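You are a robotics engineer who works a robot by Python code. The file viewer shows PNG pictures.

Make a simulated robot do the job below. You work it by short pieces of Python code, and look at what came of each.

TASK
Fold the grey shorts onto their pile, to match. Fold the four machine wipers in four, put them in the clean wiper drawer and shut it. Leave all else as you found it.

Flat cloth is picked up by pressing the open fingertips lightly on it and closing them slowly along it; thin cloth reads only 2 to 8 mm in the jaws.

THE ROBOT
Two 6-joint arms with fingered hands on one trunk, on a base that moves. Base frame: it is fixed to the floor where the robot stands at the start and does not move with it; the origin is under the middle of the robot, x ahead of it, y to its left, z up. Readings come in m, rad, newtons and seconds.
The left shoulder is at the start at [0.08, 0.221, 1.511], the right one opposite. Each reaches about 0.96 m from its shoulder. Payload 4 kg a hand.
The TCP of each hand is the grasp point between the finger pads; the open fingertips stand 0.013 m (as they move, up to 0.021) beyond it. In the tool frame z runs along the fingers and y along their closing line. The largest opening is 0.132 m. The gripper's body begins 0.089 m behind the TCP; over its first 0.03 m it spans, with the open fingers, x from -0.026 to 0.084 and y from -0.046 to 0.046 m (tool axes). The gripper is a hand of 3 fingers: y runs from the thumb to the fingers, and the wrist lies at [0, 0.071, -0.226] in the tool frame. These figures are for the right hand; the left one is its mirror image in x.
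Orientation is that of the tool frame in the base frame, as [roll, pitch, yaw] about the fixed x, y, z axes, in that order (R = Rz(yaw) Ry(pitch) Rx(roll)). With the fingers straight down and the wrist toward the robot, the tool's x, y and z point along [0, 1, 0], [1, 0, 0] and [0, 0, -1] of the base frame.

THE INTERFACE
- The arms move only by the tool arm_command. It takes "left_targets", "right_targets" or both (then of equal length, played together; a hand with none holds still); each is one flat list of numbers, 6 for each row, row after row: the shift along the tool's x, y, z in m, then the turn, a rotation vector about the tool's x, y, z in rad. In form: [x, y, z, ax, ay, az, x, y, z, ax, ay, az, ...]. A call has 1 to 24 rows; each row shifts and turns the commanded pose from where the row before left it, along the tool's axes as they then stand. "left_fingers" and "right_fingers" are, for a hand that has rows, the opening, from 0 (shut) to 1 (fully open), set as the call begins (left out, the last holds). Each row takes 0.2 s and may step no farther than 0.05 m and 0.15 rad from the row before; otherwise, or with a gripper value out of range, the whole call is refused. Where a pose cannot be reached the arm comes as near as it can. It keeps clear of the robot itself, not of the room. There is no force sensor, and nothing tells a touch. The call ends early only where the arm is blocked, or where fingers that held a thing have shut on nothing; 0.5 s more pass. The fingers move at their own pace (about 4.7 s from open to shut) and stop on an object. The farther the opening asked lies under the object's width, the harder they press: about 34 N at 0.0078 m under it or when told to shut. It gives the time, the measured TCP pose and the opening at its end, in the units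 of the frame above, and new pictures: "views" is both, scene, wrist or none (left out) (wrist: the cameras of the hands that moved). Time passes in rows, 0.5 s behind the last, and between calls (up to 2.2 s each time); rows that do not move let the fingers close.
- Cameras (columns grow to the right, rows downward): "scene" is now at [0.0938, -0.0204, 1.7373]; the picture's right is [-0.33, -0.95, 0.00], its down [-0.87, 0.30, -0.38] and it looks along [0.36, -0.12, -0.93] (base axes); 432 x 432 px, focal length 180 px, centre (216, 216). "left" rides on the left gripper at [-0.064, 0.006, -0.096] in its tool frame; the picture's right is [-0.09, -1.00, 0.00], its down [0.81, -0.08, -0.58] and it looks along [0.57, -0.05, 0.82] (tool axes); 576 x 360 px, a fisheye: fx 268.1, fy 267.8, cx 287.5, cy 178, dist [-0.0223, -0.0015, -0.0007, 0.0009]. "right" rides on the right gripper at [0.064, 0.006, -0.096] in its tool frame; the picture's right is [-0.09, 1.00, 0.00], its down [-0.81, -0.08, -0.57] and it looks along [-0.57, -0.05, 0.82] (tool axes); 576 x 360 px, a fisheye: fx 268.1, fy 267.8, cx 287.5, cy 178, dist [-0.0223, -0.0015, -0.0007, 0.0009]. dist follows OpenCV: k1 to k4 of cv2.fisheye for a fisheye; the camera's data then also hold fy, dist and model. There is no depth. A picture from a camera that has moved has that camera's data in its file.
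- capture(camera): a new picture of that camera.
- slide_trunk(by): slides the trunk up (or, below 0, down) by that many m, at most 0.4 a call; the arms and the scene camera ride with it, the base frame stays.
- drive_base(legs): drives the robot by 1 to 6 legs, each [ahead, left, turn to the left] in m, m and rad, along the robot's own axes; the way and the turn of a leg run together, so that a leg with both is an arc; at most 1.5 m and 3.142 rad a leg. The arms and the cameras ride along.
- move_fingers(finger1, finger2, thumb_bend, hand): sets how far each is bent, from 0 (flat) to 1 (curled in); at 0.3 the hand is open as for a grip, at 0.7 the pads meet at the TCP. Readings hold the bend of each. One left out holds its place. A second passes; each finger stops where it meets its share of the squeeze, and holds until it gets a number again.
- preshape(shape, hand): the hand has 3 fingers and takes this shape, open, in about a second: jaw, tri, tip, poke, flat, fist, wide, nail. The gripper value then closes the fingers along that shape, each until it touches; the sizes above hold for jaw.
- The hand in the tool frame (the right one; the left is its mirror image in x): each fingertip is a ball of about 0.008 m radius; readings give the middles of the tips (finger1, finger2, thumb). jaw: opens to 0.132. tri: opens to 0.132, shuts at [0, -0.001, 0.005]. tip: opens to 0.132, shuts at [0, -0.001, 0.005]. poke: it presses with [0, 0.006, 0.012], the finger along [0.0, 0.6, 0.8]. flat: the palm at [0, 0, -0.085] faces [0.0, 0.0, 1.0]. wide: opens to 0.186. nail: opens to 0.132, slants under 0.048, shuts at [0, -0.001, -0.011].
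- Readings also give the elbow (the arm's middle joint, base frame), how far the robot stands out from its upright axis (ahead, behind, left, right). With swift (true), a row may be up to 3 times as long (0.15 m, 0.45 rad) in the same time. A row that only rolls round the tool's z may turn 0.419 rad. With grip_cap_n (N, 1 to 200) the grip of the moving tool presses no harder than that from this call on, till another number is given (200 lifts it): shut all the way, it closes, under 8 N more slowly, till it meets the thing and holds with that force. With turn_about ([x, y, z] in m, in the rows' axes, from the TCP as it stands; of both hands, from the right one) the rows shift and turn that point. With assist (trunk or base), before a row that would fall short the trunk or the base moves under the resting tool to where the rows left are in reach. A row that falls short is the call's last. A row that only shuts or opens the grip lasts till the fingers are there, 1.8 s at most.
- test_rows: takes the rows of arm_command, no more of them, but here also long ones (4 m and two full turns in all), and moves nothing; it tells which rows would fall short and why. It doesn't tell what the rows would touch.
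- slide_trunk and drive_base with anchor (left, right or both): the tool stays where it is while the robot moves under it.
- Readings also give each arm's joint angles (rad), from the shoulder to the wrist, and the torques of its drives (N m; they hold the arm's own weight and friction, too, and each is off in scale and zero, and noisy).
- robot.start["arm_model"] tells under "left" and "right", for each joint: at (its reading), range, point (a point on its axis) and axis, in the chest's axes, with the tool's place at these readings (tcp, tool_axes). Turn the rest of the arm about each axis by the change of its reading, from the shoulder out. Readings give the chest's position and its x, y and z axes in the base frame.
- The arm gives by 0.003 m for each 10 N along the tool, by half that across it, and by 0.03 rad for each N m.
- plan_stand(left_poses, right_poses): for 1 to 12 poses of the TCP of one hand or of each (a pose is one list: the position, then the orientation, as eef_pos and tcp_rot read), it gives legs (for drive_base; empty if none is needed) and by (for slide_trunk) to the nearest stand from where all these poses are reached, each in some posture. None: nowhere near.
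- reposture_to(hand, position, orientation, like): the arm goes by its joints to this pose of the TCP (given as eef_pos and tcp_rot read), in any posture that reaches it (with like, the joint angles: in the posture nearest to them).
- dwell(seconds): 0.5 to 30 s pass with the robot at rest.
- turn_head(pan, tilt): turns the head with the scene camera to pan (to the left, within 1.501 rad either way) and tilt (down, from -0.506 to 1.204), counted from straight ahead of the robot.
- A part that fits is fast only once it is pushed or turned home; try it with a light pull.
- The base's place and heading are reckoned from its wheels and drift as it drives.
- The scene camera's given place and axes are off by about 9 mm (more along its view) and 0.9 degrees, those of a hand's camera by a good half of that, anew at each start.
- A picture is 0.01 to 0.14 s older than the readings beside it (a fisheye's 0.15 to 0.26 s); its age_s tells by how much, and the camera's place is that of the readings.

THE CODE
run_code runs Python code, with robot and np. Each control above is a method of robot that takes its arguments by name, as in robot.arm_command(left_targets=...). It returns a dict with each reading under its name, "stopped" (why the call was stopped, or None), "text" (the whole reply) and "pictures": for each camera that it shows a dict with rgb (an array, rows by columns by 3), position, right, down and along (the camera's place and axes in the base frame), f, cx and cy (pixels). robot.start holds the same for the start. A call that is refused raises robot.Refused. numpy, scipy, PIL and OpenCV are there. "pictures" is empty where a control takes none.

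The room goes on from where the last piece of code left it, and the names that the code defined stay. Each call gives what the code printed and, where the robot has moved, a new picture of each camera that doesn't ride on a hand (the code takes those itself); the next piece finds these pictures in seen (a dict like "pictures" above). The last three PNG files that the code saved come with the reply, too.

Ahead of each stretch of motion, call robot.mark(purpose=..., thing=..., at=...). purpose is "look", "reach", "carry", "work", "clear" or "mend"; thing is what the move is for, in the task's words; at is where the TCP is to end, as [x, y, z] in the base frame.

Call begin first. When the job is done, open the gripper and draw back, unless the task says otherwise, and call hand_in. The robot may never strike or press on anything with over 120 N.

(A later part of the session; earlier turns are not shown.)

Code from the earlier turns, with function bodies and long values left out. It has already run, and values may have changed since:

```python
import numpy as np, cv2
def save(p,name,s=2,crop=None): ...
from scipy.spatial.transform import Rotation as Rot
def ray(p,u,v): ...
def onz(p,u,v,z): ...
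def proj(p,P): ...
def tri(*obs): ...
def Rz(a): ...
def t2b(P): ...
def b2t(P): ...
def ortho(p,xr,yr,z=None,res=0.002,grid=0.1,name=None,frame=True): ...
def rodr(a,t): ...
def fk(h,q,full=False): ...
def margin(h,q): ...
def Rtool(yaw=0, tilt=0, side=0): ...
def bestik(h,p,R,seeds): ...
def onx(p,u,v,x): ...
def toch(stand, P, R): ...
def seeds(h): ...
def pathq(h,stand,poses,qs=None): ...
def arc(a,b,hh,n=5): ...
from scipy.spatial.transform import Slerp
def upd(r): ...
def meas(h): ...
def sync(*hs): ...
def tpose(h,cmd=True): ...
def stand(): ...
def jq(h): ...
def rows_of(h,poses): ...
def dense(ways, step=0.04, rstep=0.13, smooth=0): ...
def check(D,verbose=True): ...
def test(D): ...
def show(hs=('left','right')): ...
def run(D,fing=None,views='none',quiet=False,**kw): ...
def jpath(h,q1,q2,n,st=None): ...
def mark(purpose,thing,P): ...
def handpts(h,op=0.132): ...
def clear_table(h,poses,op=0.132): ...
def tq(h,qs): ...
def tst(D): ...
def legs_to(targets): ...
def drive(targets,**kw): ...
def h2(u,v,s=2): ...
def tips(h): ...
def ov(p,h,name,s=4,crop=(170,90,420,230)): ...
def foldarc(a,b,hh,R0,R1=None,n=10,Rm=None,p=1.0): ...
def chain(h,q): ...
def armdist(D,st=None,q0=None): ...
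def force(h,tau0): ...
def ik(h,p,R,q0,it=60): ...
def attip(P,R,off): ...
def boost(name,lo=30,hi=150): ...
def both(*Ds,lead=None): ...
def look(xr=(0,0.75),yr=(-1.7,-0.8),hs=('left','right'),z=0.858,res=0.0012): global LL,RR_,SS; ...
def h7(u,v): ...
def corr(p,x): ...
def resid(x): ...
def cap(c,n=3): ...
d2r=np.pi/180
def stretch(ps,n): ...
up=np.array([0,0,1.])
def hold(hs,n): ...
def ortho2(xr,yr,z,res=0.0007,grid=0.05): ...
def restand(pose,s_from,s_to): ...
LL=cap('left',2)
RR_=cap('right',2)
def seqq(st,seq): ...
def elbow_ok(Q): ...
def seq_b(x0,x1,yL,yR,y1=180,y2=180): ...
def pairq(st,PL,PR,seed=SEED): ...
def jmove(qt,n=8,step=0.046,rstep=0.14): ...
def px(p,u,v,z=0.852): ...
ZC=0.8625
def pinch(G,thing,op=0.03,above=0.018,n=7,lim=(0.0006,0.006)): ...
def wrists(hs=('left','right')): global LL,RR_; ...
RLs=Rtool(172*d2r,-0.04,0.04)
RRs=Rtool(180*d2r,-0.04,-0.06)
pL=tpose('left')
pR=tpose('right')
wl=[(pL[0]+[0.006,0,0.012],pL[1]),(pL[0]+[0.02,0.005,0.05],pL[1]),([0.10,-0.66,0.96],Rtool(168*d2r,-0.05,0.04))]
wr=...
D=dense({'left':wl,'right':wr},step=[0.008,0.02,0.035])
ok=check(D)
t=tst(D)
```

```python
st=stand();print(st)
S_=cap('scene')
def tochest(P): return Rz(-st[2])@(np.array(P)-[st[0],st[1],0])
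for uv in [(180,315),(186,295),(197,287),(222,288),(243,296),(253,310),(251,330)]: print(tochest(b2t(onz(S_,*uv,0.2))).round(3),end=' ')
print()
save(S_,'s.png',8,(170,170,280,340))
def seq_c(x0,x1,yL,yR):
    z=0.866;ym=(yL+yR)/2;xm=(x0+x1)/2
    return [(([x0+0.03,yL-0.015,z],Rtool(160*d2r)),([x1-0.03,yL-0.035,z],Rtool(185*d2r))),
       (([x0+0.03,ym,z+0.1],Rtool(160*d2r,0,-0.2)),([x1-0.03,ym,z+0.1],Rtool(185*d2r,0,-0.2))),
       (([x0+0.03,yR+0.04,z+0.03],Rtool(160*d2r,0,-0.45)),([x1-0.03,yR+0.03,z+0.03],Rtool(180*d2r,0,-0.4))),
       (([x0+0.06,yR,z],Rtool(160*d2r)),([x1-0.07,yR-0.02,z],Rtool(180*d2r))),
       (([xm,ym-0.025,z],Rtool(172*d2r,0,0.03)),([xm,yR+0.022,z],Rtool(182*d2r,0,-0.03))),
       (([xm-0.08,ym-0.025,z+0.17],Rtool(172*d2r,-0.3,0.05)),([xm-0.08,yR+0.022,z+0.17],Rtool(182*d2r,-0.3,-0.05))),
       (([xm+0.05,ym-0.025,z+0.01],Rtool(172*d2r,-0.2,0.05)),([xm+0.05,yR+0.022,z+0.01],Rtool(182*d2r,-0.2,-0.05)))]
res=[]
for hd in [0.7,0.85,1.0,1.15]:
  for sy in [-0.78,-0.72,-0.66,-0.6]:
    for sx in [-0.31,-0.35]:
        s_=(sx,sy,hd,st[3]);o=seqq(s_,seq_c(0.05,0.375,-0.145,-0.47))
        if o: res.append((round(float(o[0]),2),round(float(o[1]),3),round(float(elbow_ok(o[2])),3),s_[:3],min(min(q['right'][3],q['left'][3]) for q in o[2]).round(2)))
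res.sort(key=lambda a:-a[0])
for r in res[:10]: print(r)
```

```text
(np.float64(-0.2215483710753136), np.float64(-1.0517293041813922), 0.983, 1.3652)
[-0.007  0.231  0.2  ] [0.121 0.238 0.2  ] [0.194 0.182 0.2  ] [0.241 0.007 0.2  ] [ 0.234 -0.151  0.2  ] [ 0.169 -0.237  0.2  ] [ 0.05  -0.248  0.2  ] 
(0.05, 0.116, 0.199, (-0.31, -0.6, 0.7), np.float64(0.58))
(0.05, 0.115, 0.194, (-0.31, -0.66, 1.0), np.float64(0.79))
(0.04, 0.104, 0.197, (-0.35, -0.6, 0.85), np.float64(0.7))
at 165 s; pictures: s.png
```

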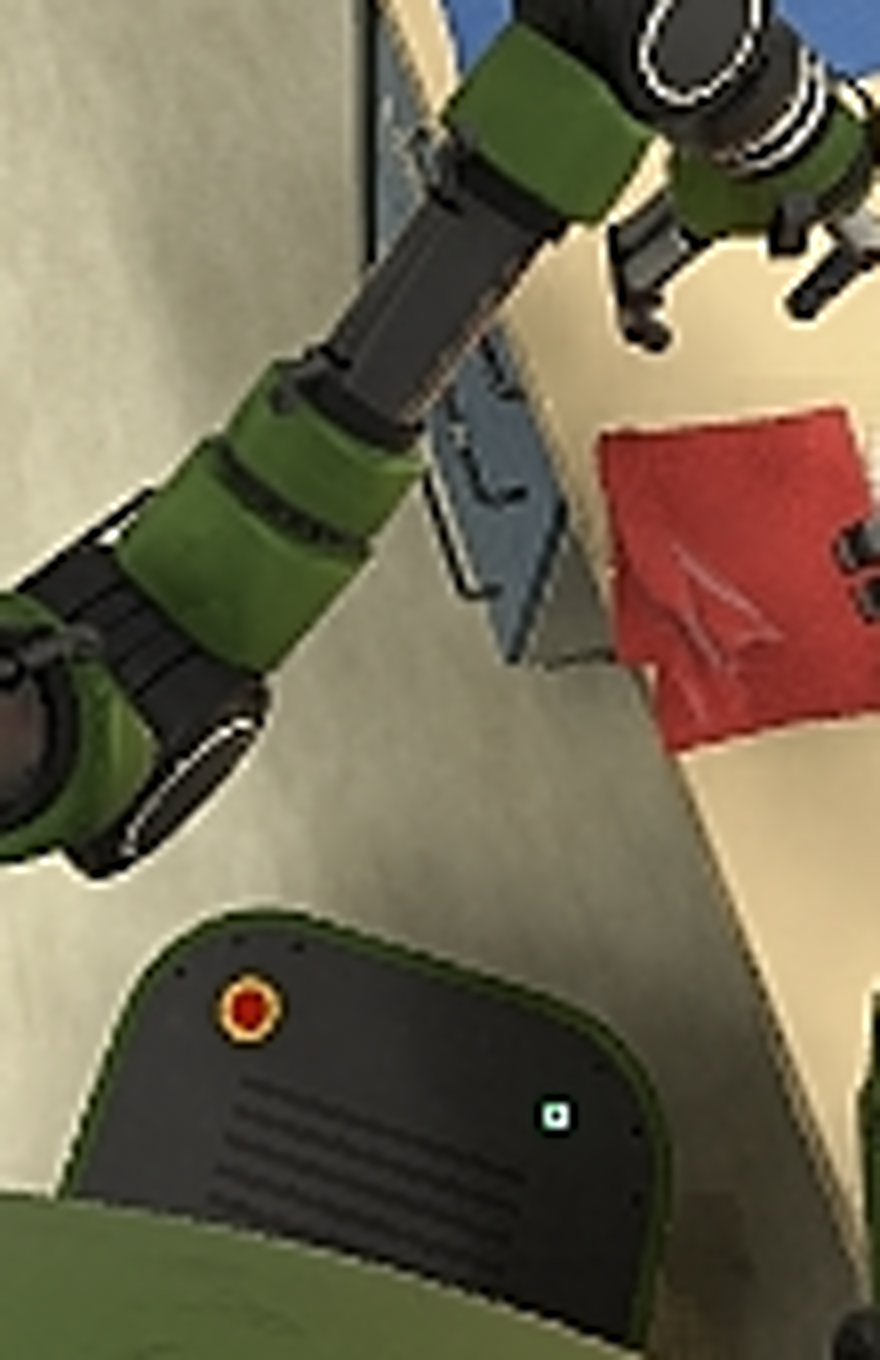

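```python
sync()
SBl=(-0.30,-0.675,0.983,st[3])
sq=seq_c(0.05,0.375,-0.145,-0.47)
for i,(PL,PR) in enumerate(sq):
    PL=(PL[0],Rz(-8*d2r)@PL[1]);o=pairq(SBl,PL,PR);print(i,o and (round(o[0],2),round(o[1],3),o[2]['left'].round(2),o[2]['right'].round(2)))
pre=pairq(SBl,([0.08,-0.19,0.955],Rtool(160*d2r,-0.1)),([0.335,-0.20,0.955],Rtool(185*d2r,-0.1)));print(pre)
D=jmove(pre[2]);ok=check(D);t=tst(D);print(t,[clear_table(h,D[h],0.04).min() for h in D],armdist(D).min())
if ok and t.startswith('every'):
    mark('reach','machine wipers',[0.08,-0.19,0.955])
    r=run(D,fing={'left':0.03,'right':0.03})
    if not r.get('bad'):
        r=drive([(-0.31,-0.9,0.983),SBl[:3]]);show()
        look(xr=(-0.05,0.8),yr=(-0.9,0.05),z=0.852,res=0.001)
```

```text
0 (np.float64(0.57), np.float64(0.219), array([-0.32,  0.58,  0.  ,  1.15,  0.64, -1.44,  2.  ]), array([-0.02,  0.84,  0.  ,  0.68, -0.6 , -1.13, -2.07]))
1 (np.float64(0.46), np.float64(0.182), array([-0.61,  0.35,  0.  ,  1.82,  0.4 , -1.55,  2.33]), array([ 0.17,  0.45,  0.  ,  1.65, -0.32, -1.45, -2.41]))
2 (np.float64(0.52), np.float64(0.166), array([-0.98,  0.12,  0.  ,  1.86,  0.01, -1.17,  2.48]), array([ 0.45,  0.1 ,  0.  ,  1.9 , -0.07, -1.21, -2.47]))
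3 (np.float64(0.44), np.float64(0.124), array([-0.88,  0.31,  0.  ,  1.57,  0.38, -1.3 ,  2.56]), array([ 0.32,  0.06,  0.  ,  1.91, -0.42, -1.4 , -2.53]))
4 (np.float64(0.52), np.float64(0.115), array([-0.69,  0.69,  0.  ,  0.96,  0.43, -1.09,  2.49]), array([ 0.08, -0.05,  0.  ,  2.03, -0.5 , -1.48, -2.34]))
5 (np.float64(0.09), np.float64(0.116), array([-0.56,  0.45,  0.  ,  1.79,  0.62, -1.43,  2.63]), array([-0.33, -0.02,  0.  ,  2.48, -0.96, -1.81, -2.42]))
6 (np.float64(0.55), np.float64(0.115), array([-0.67,  0.75,  0.  ,  0.82,  0.65, -0.9 ,  2.33]), array([ 0.1 , -0.06,  0.  ,  2.02, -0.62, -1.29, -2.32]))
(np.float64(0.48287059346273287), np.float64(0.18427975546508224), {'left': array([-0.3342,  0.5131,  0.    ,  1.5046,  0.6472, -1.5243,  2.2823]), 'right': array([-0.0463,  0.7047,  0.    ,  1.1703, -0.6311, -1.3791, -2.2382])})
left 8 rows, min margin 0.415 at 0, max dq 0.05 end q [-0.33  0.51  0.    1.5   0.65 -1.52  2.28]
right 8 rows, min margin 0.236 at 0, max dq 0.18 end q [-0.05  0.7   0.    1.17 -0.63 -1.38 -2.24]
every row is in reach [np.float64(0.08832549523936317), np.float64(0.06377712952316261)] 0.117189570241334
left at [ 0.1596 -0.5663  0.9544] err mm [ 1.2  0.4 -0.7] rot err 0.003 open 0.0309 bend [0.61, 0.61, 0.61]
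right at [ 0.4142 -0.5772  0.956 ] err mm [ 0.8 -0.4  1. ] rot err 0.005 open 0.0306 bend [0.61, 0.61, 0.61]
stopped None stand [-0.308 -0.676  0.982  1.365]
left at [ 0.0786 -0.1903  0.9548] err mm [0. 0. 0.] rot err 0.000 open 0.0309 bend [0.61, 0.61, 0.61]
right at [ 0.3335 -0.2018  0.9559] err mm [0. 0. 0.] rot err 0.000 open 0.0306 bend [0.61, 0.61, 0.61]
at 171 s; pictures: scene, l.png, r.png, o.png
```

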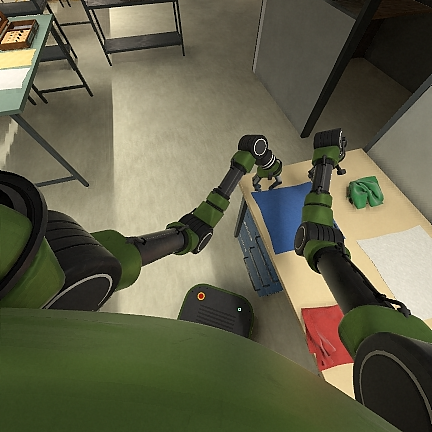

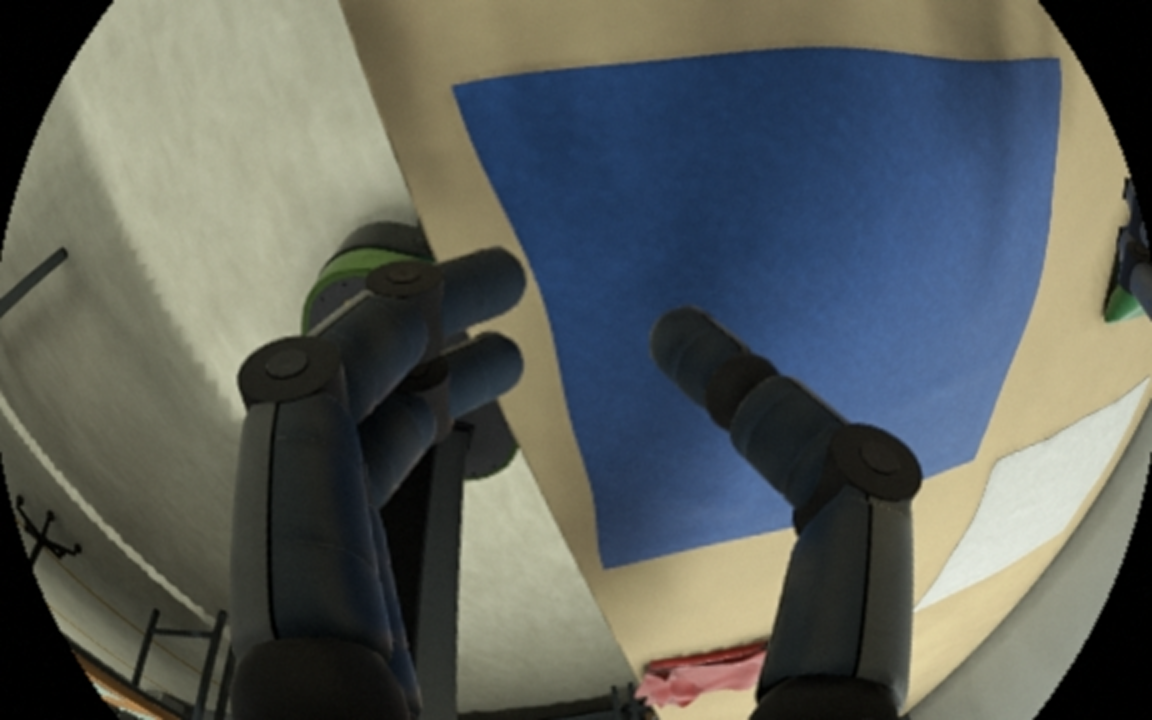

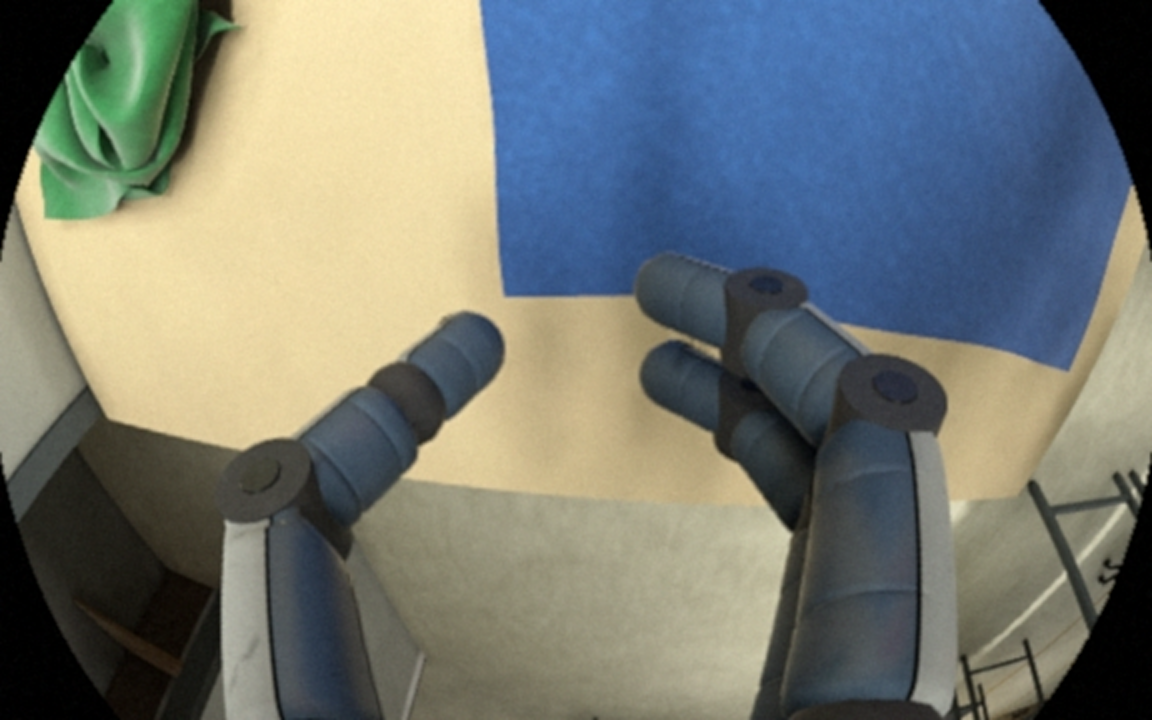

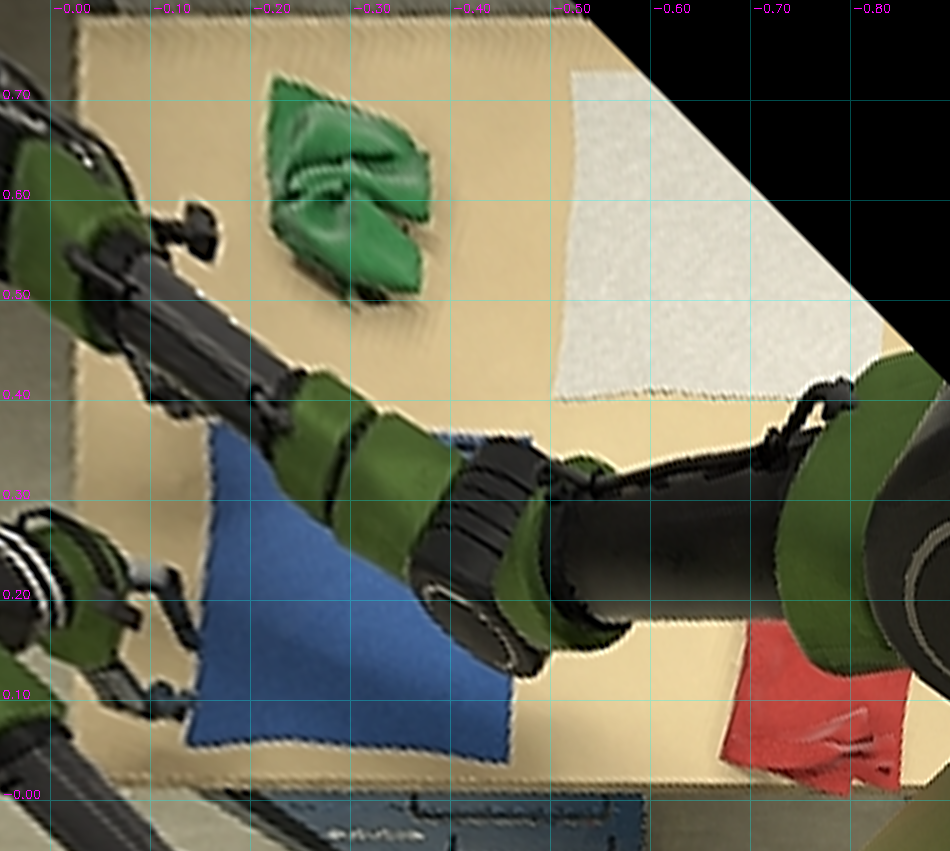

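```python
print('NL',px(LL,453,86),'FL',px(RR_,505,296),px(LL,1060,58),'NR',px(LL,604,568),'FR',px(LL,974,459))
print('left edge',px(LL,520,78),px(RR_,600,296),'far edge',px(RR_,498,200),'near edge',px(LL,485,170))
G0=dict(RR_)
save(cap('right',4),'g.png',7,(0,0,140,130))
S_=cap('scene',8);save(S_,'s.png',10,(228,190,298,305))
```

```text
NL [ 0.0574 -0.1388  0.852 ] FL [ 0.3758 -0.1534  0.852 ] [ 0.373  -0.1606  0.852 ] NR [ 0.0413 -0.4522  0.852 ] FR [ 0.3589 -0.4786  0.852 ]
left edge [ 0.0812 -0.1437  0.852 ] [ 0.3345 -0.1549  0.852 ] far edge [ 0.3752 -0.1976  0.852 ] near edge [ 0.0583 -0.1739  0.852 ]
at 171 s; pictures: g.png, s.png
```

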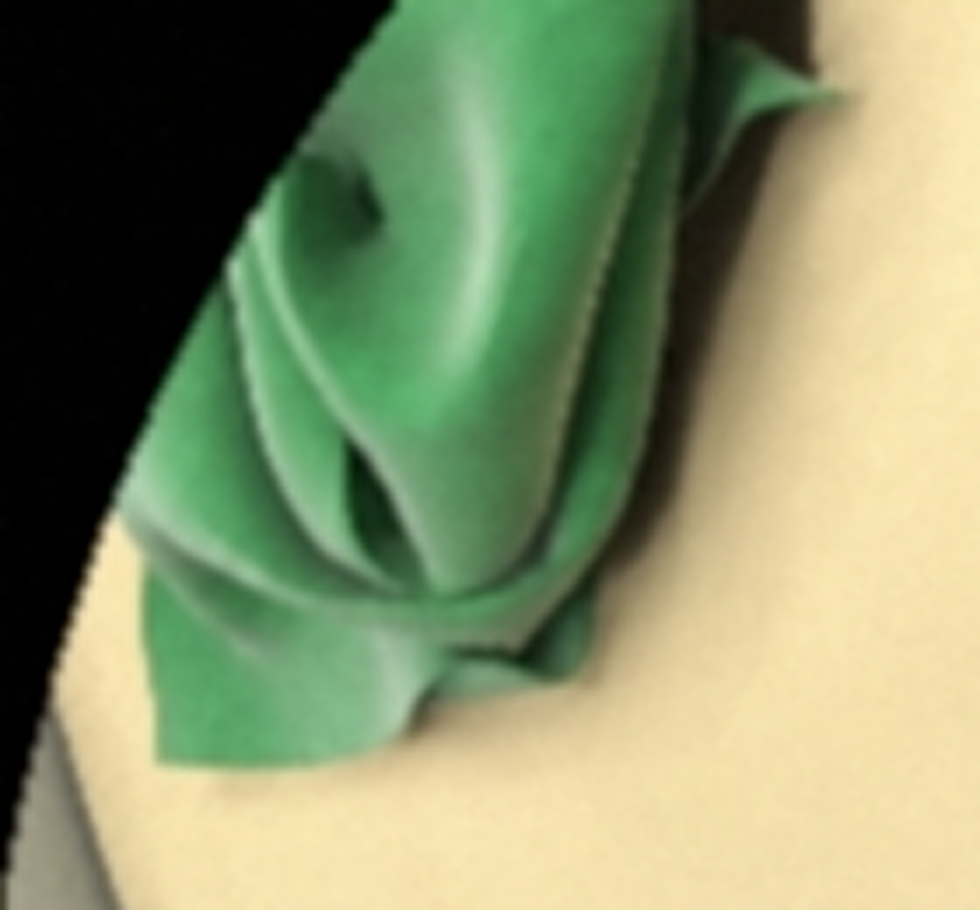

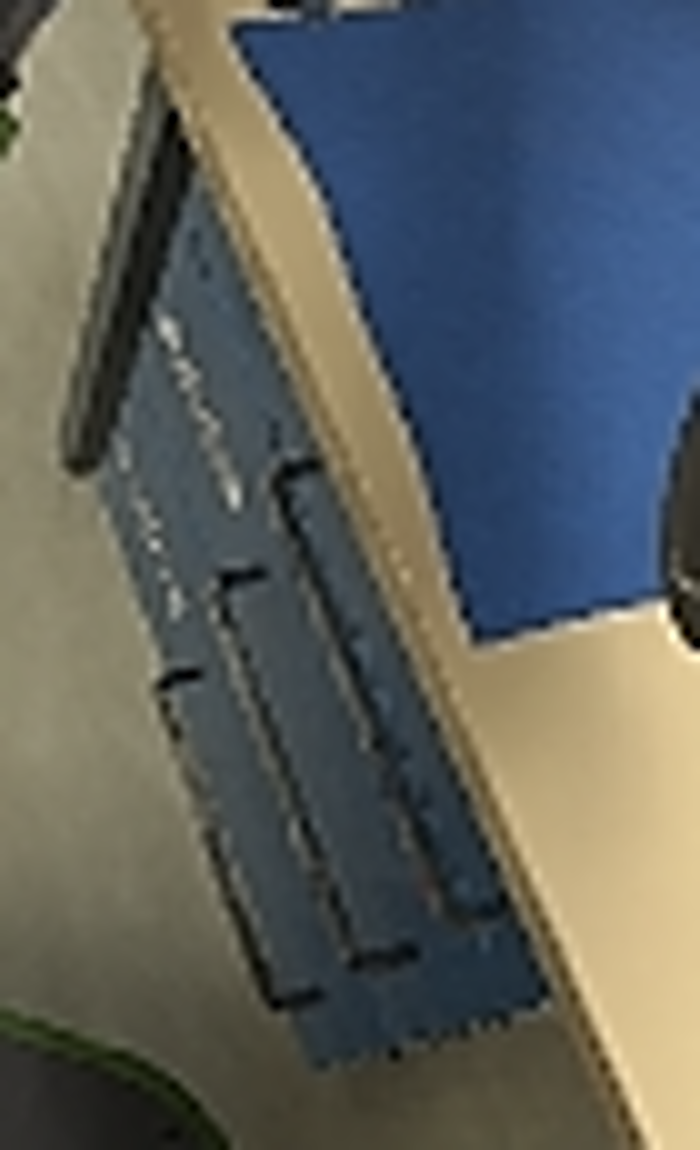

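```python
sync()
gL=np.array([0.089,-0.156,ZC]);gR=np.array([0.345,-0.166,ZC])
RL=Rtool(166*d2r,0.025);RR=Rtool(180*d2r,0.025)
eL=np.array([0.076,-0.427,0.892]);eR=np.array([0.332,-0.449,0.892])
RLe=Rz(-3*d2r)@Rot.from_rotvec([0.7,0,0]).as_matrix()@RL;RRe=Rz(-5*d2r)@Rot.from_rotvec([0.45,0,0]).as_matrix()@RR
wl=foldarc(gL,eL,0.075,RL,RLe,n=14,p=0.15);wr=foldarc(gR,eR,0.075,RR,RRe,n=14,p=0.15)
Dall=dense({'left':[(gL,RL)]+wl,'right':[(gR,RR)]+wr},smooth=1)
ok=check(Dall);t=tst(Dall);print(t,armdist(Dall).min())
if ok and t.startswith('every'):
    if pinch({'left':(gL,RL),'right':(gR,RR)},'machine wipers'):
        r=run(dense({'left':wl[:3],'right':wr[:3]},smooth=1,step=0.02))
    wrists()
```

```text
left 11 rows, min margin 0.233 at 10, max dq 0.18 end q [-1.14  0.23  0.    1.65 -0.49 -1.24  2.77]
right 11 rows, min margin 0.548 at 6, max dq 0.39 end q [ 0.47  0.06  0.    1.93 -0.08 -1.2  -2.38]
every row is in reach 0.11625134216569115
left at [ 0.0896 -0.1558  0.865 ] err mm [0.6 0.2 2.5] rot err 0.003 open 0.0313 bend [0.61, 0.61, 0.61]
right at [ 0.346  -0.1638  0.8651] err mm [1.  2.2 2.6] rot err 0.006 open 0.0309 bend [0.61, 0.61, 0.61]
left at [ 0.0897 -0.1552  0.864 ] err mm [0.7 0.8 1.5] rot err 0.003 open 0.0 bend [0.73, 0.73, 0.69]
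right at [ 0.3454 -0.1647  0.8622] err mm [ 0.4  1.3 -0.3] rot err 0.002 open 0.0 bend [0.75, 0.75, 0.73]
left at [ 0.0863 -0.2094  0.9149] err mm [-0.1  0.4 -0.2] rot err 0.006 open 0.0 bend [0.74, 0.73, 0.69]
right at [ 0.3416 -0.2222  0.9151] err mm [-0.8 -0.  -0. ] rot err 0.003 open 0.0 bend [0.76, 0.77, 0.81]
at 179 s; pictures: scene, l.png, r.png
```

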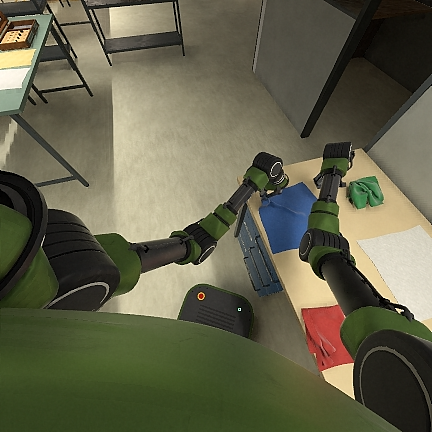

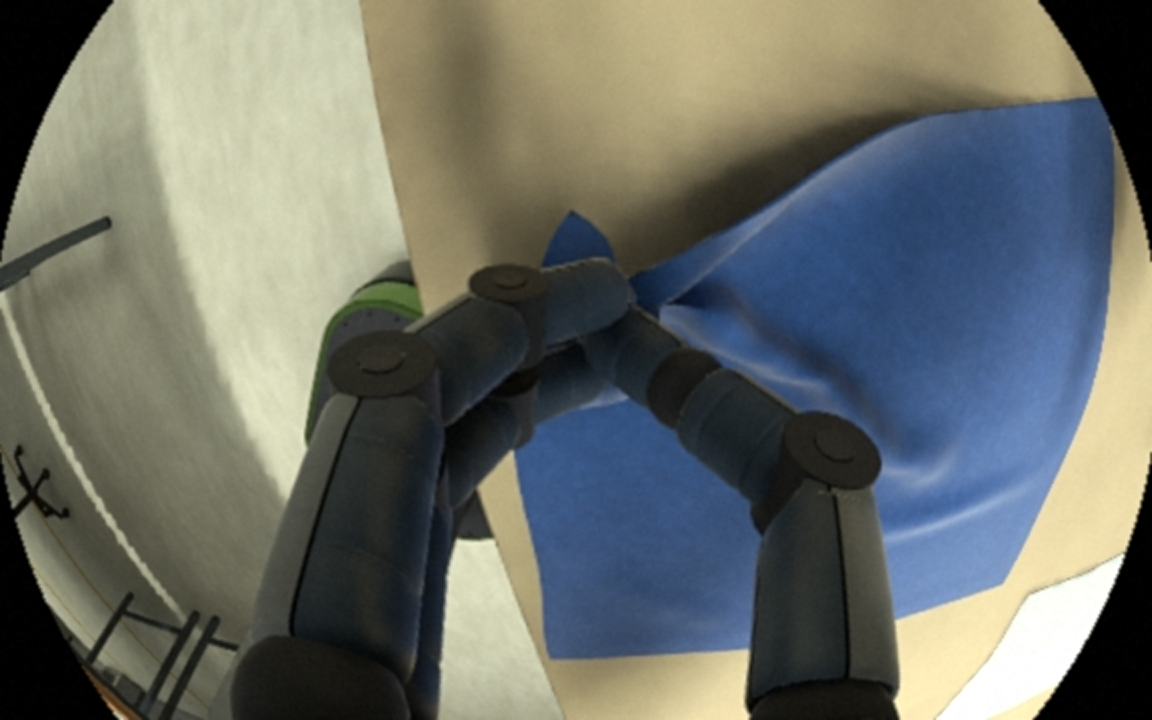

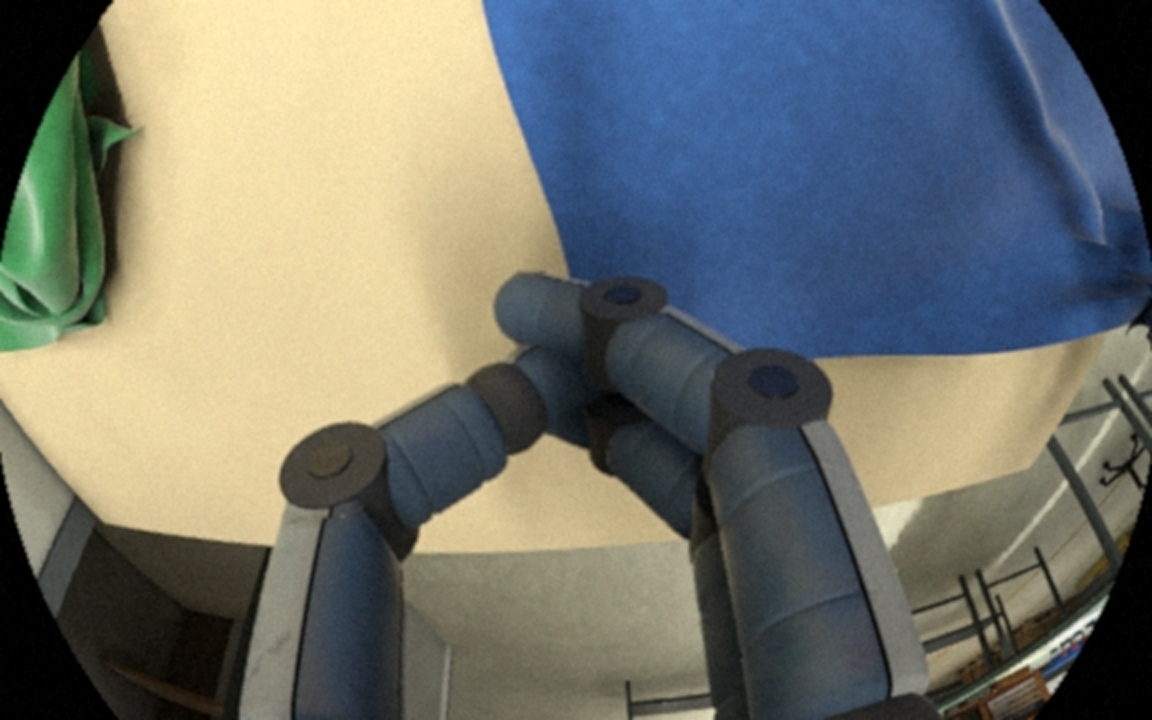

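```python
for uv in [(484,0),(530,150),(555,220),(570,275)]: print('far edge',px(RR_,*uv))
for uv in [(815,356),(900,355),(1000,352)]: print('left edge',px(RR_,*uv))
for uv in [(1100,98),(1000,106),(930,116),(1003,583),(550,659)]: print('L',px(LL,*uv))
ortho(cap('scene'),(-0.05,0.5),(-0.6,-0.05),res=0.0008,name='o.png',z=0.852,grid=0.05)
```

```text
far edge [ 0.3573 -0.2926  0.852 ]
far edge [ 0.351  -0.2455  0.852 ]
far edge [ 0.3465 -0.2214  0.852 ]
far edge [ 0.3441 -0.2005  0.852 ]
left edge [ 0.2488 -0.1526  0.852 ]
left edge [ 0.2038 -0.1474  0.852 ]
left edge [ 0.1336 -0.1404  0.852 ]
L [ 0.3225 -0.1508  0.852 ]
L [ 0.2508 -0.1625  0.852 ]
L [ 0.2144 -0.1688  0.852 ]
L [ 0.3476 -0.4609  0.852 ]
L [ 0.0319 -0.4453  0.852 ]
at 179 s; pictures: o.png
```

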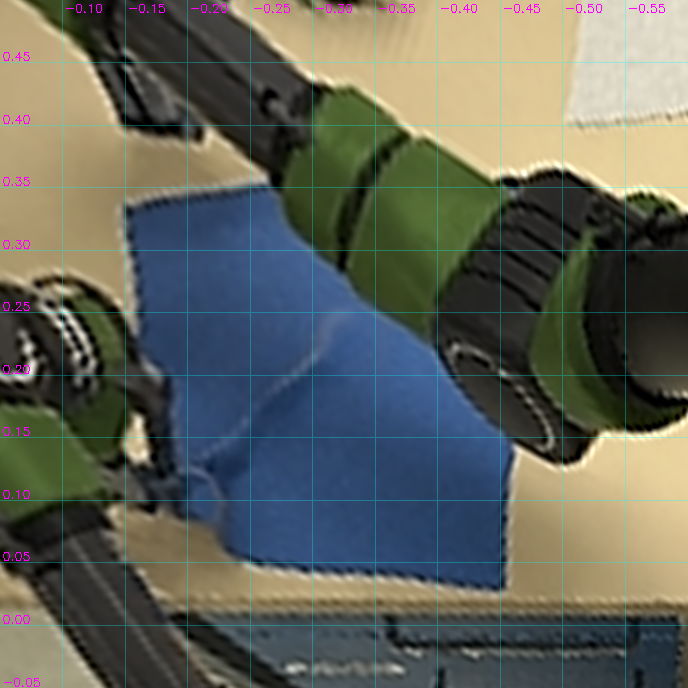

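```python
sync()
gR=np.array([0.304,-0.169,ZC]);RR=Rtool(186*d2r,0.025)
mL=(np.array([0.092,-0.185,0.893]),tpose('left')[1])
mark('mend','machine wipers',gR)
D=dense({'left':[mL,mL],'right':[(gR+0.016*up,RR),(gR,RR)]},step=[0.011,0.006])
t=tst(D);print(t)
if t.startswith('every'):
    r=run(D,fing={'right':0.036})
    r=run(hold(['right'],8),fing={'right':0})
    eL=np.array([0.074,-0.418,0.892]);eR=np.array([0.312,-0.427,0.892])
    wl=foldarc(gL,eL,0.075,RL,RLe,n=14,p=0.15);wr=foldarc(gR,eR,0.075,RR,RRe,n=14,p=0.15)
    r=run(dense({'left':wl[2:4],'right':wr[2:4]},smooth=1,step=0.02));wrists()
```

```text
every row is in reach
left at [ 0.0917 -0.1855  0.8935] err mm [-0.3 -0.5  0.5] rot err 0.007 open 0.0 bend [0.74, 0.73, 0.69]
right at [ 0.304  -0.1688  0.8657] err mm [0.  0.2 3.2] rot err 0.004 open 0.0357 bend [0.59, 0.59, 0.59]
right at [ 0.3035 -0.1687  0.8649] err mm [-0.5  0.3  2.4] rot err 0.005 open 0.0 bend [0.72, 0.71, 0.71]
left at [ 0.0843 -0.2273  0.9288] err mm [-0.7 -0.3 -0.3] rot err 0.005 open 0.0 bend [0.74, 0.73, 0.69]
right at [ 0.3061 -0.2396  0.9298] err mm [-0.1 -0.7  0.7] rot err 0.002 open 0.0 bend [0.72, 0.71, 0.71]
at 187 s; pictures: scene, l.png, r.png
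```

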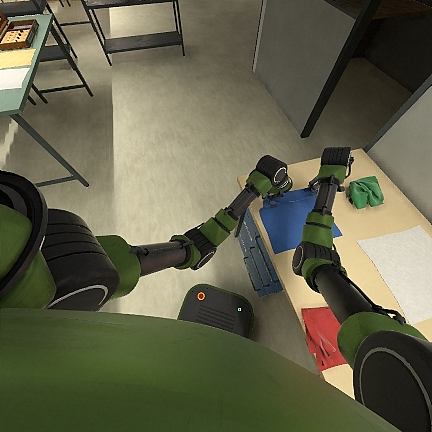

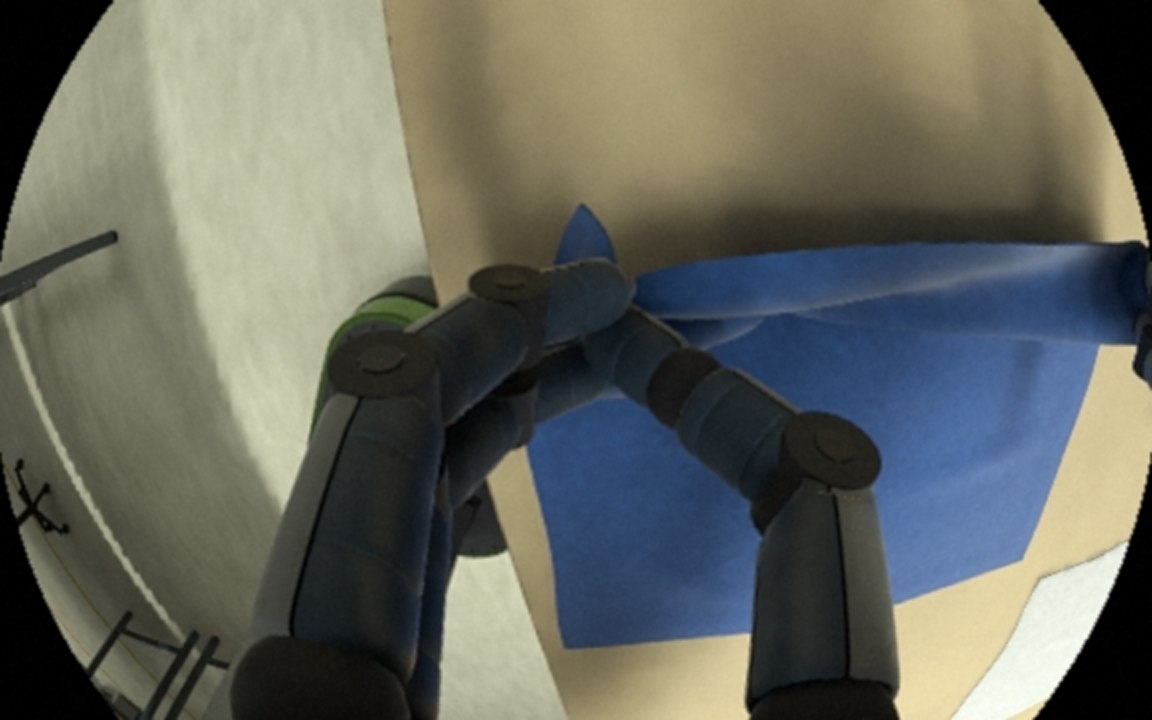

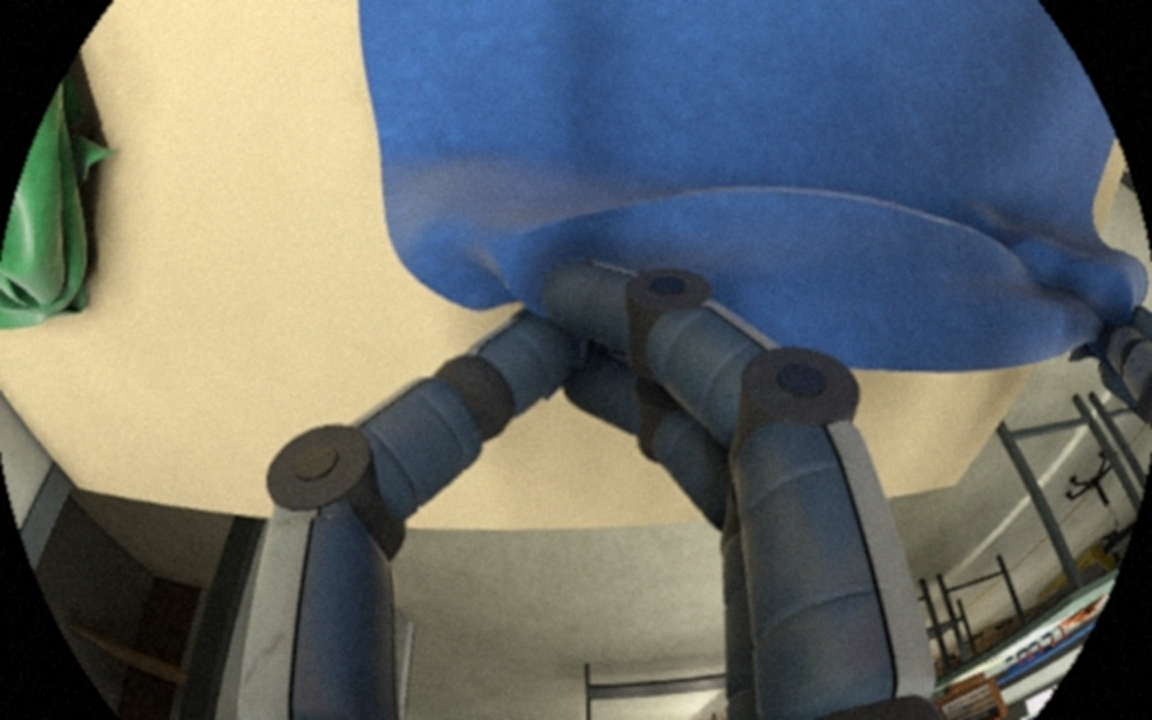

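```python
print(px(LL,565,648),px(LL,1023,558))
eL=np.array([0.068,-0.418,0.893]);eR=np.array([0.321,-0.428,0.893])
wl=foldarc(gL,eL,0.075,RL,RLe,n=14,p=0.15);wr=foldarc(gR+[0.01,0,0],eR,0.075,RR,RRe,n=14,p=0.15)
D=dense({'left':wl[4:],'right':wr[4:]},smooth=1,step=0.022)
t=tst(D);print(t)
if t.startswith('every'):
    mark('work','machine wipers',eL)
    r=run(D);look(xr=(-0.05,0.5),yr=(-0.65,-0.1),z=0.853,res=0.0008)
```

```text
[ 0.0393 -0.4472  0.852 ] [ 0.3555 -0.4565  0.852 ]
every row is in reach
left at [ 0.0697 -0.4192  0.8932] err mm [ 1.7 -1.2  0.2] rot err 0.011 open 0.0 bend [0.74, 0.73, 0.68]
right at [ 0.3182 -0.4289  0.8931] err mm [-2.8 -0.9  0.1] rot err 0.007 open 0.0 bend [0.72, 0.71, 0.72]
at 190 s; pictures: scene, l.png, r.png, o.png
```

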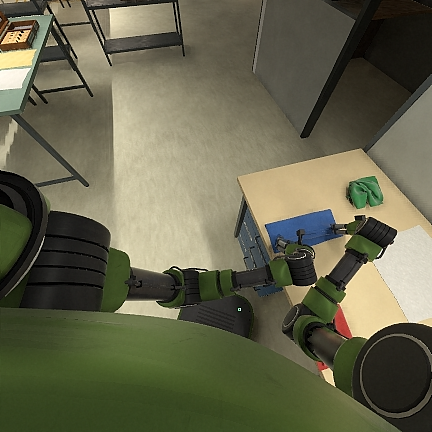

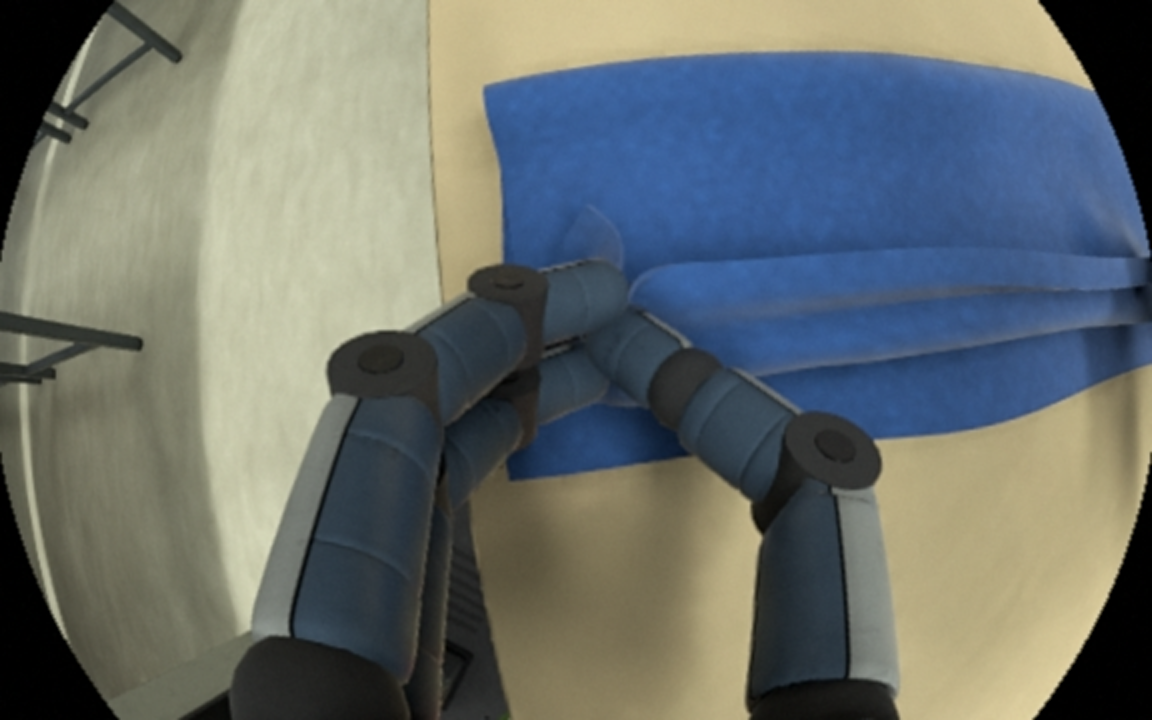

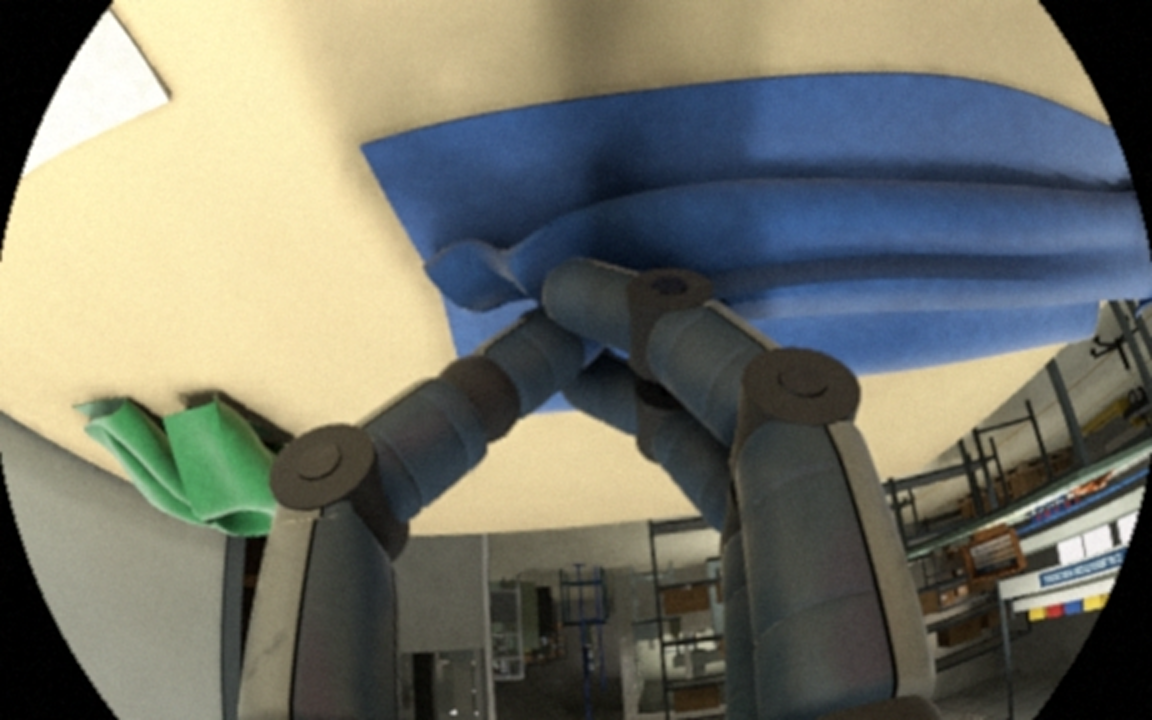

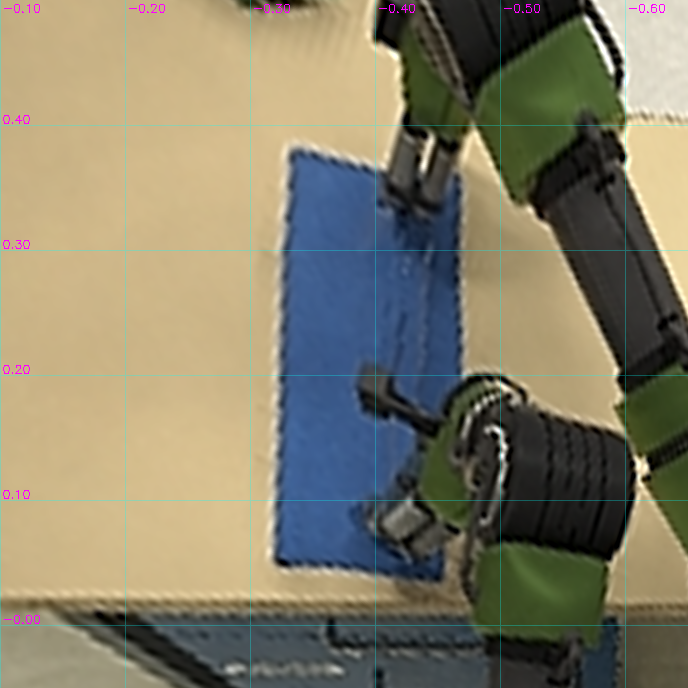

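```python
def rl(s): return Slerp([0,1],Rot.from_matrix([RL,RLe]))(s).as_matrix()
def rr(s): return Slerp([0,1],Rot.from_matrix([RR,RRe]))(s).as_matrix()
pts=[(-0.375,0.94,0.85),(-0.30,0.972,0.6),(-0.225,0.955,0.45),(-0.29,0.958,0.6),(-0.35,0.93,0.85),(-0.386,0.895,1.0)]
wl=[([0.076+(y+0.39)*0.05,y,z],rl(s)) for y,z,s in pts];wr=[([0.319+(y+0.39)*0.05,y-0.013,z],rr(s)) for y,z,s in pts]
D=dense({'left':wl,'right':wr},smooth=1,step=0.021)
t=tst(D);print(t,len(D['left']))
if t.startswith('every'):
    mark('mend','machine wipers',wl[-1][0])
    r=run(D);look(xr=(-0.05,0.5),yr=(-0.65,-0.1),z=0.853,res=0.0008)
```

```text
every row is in reach 20
left at [ 0.0763 -0.3872  0.8945] err mm [ 0.1 -1.2 -0.5] rot err 0.004 open 0.0 bend [0.73, 0.73, 0.69]
right at [ 0.319  -0.3988  0.8957] err mm [-0.2  0.2  0.7] rot err 0.006 open 0.0 bend [0.72, 0.72, 0.73]
at 194 s; pictures: scene, l.png, r.png, o.png
```

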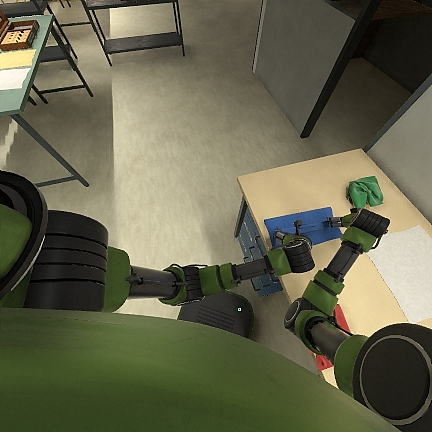

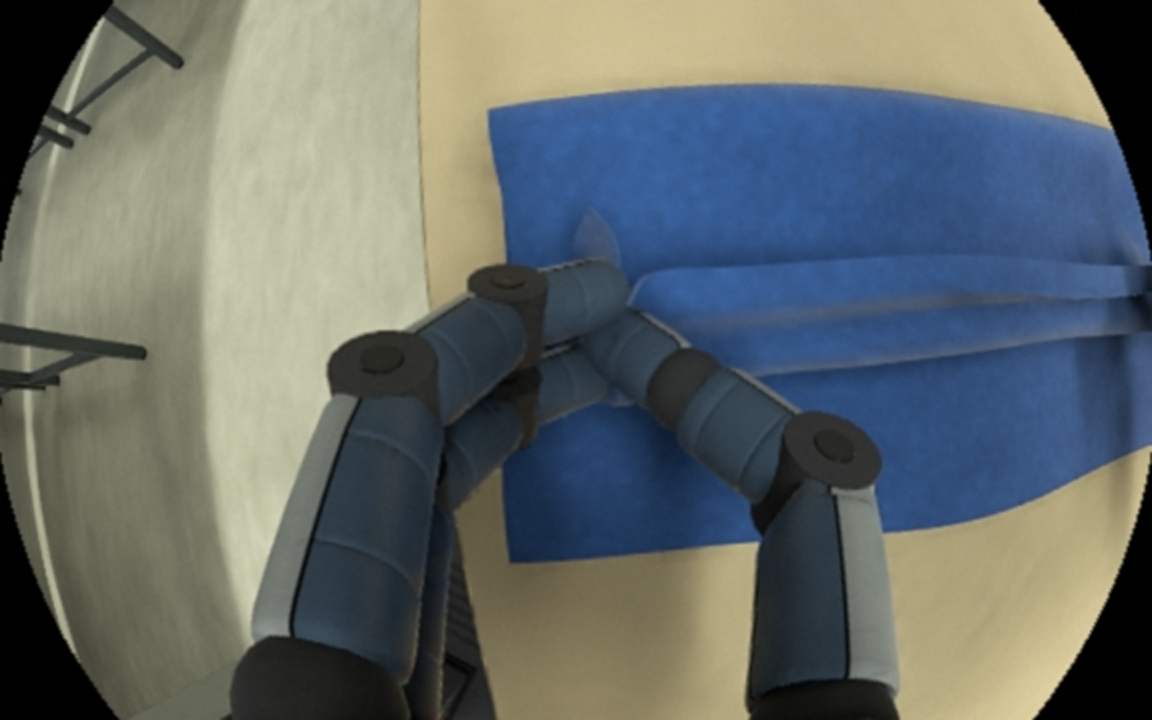

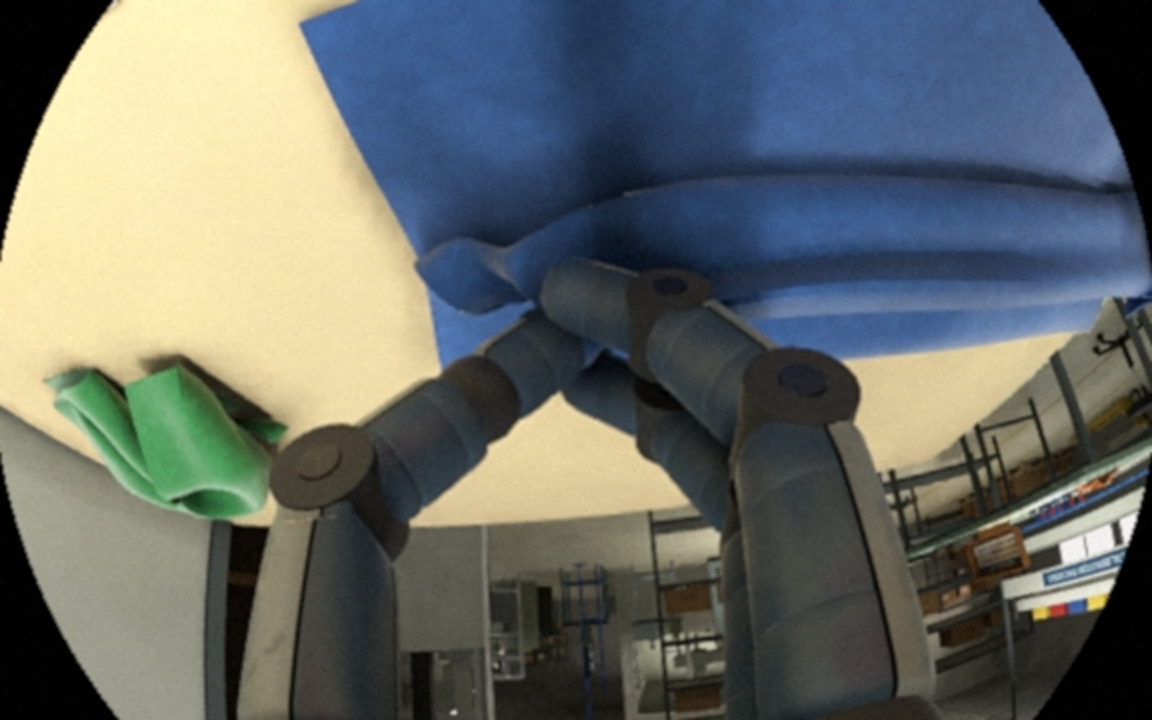

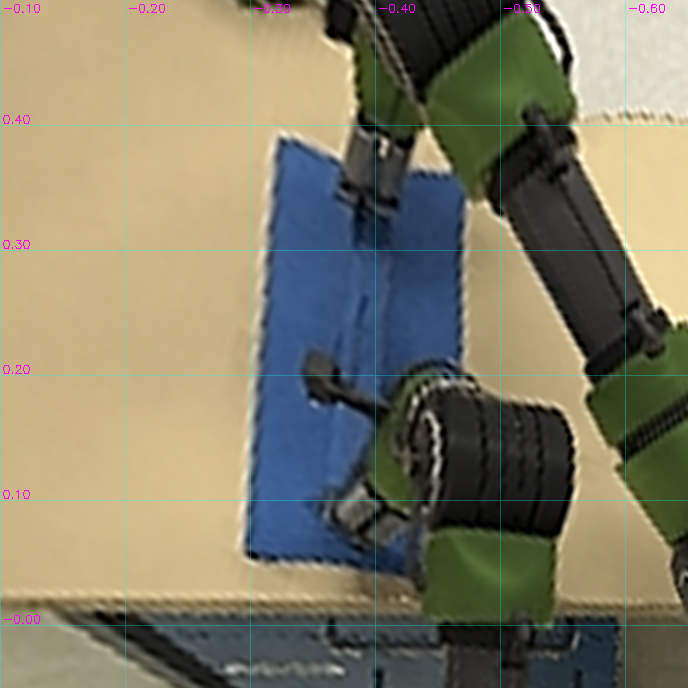

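```python
sync()
RLr=Rtool(168*d2r,0.015);RRr=Rtool(178*d2r,0.015)
pL=tpose('left');pR=tpose('right')
wl=[(pL[0]+[0,0,0.006],pL[1]),([0.108,-0.345,0.895],Rtool(166*d2r,0,-0.15))]
wr=[(pR[0]+[0,0,0.006],pR[1]),([0.303,-0.36,0.895],Rtool(178*d2r,0,-0.1))]
D=dense({'left':wl,'right':wr},step=[0.0016,0.011])
t=tst(D);print(t)
if t.startswith('every'):
    mark('work','machine wipers',wl[-1][0])
    r=run(D,fing={'left':0.07,'right':0.07});wrists();ortho2((0.0,0.42),(-0.55,-0.25),0.857)
```

```text
every row is in reach
left at [ 0.1075 -0.3439  0.8944] err mm [-0.5  1.1 -0.6] rot err 0.004 open 0.07 bend [0.49, 0.49, 0.49]
right at [ 0.3031 -0.3611  0.8953] err mm [ 0.1 -1.1  0.3] rot err 0.005 open 0.0694 bend [0.49, 0.49, 0.49]
at 197 s; pictures: scene, l.png, r.png, o2.png
```

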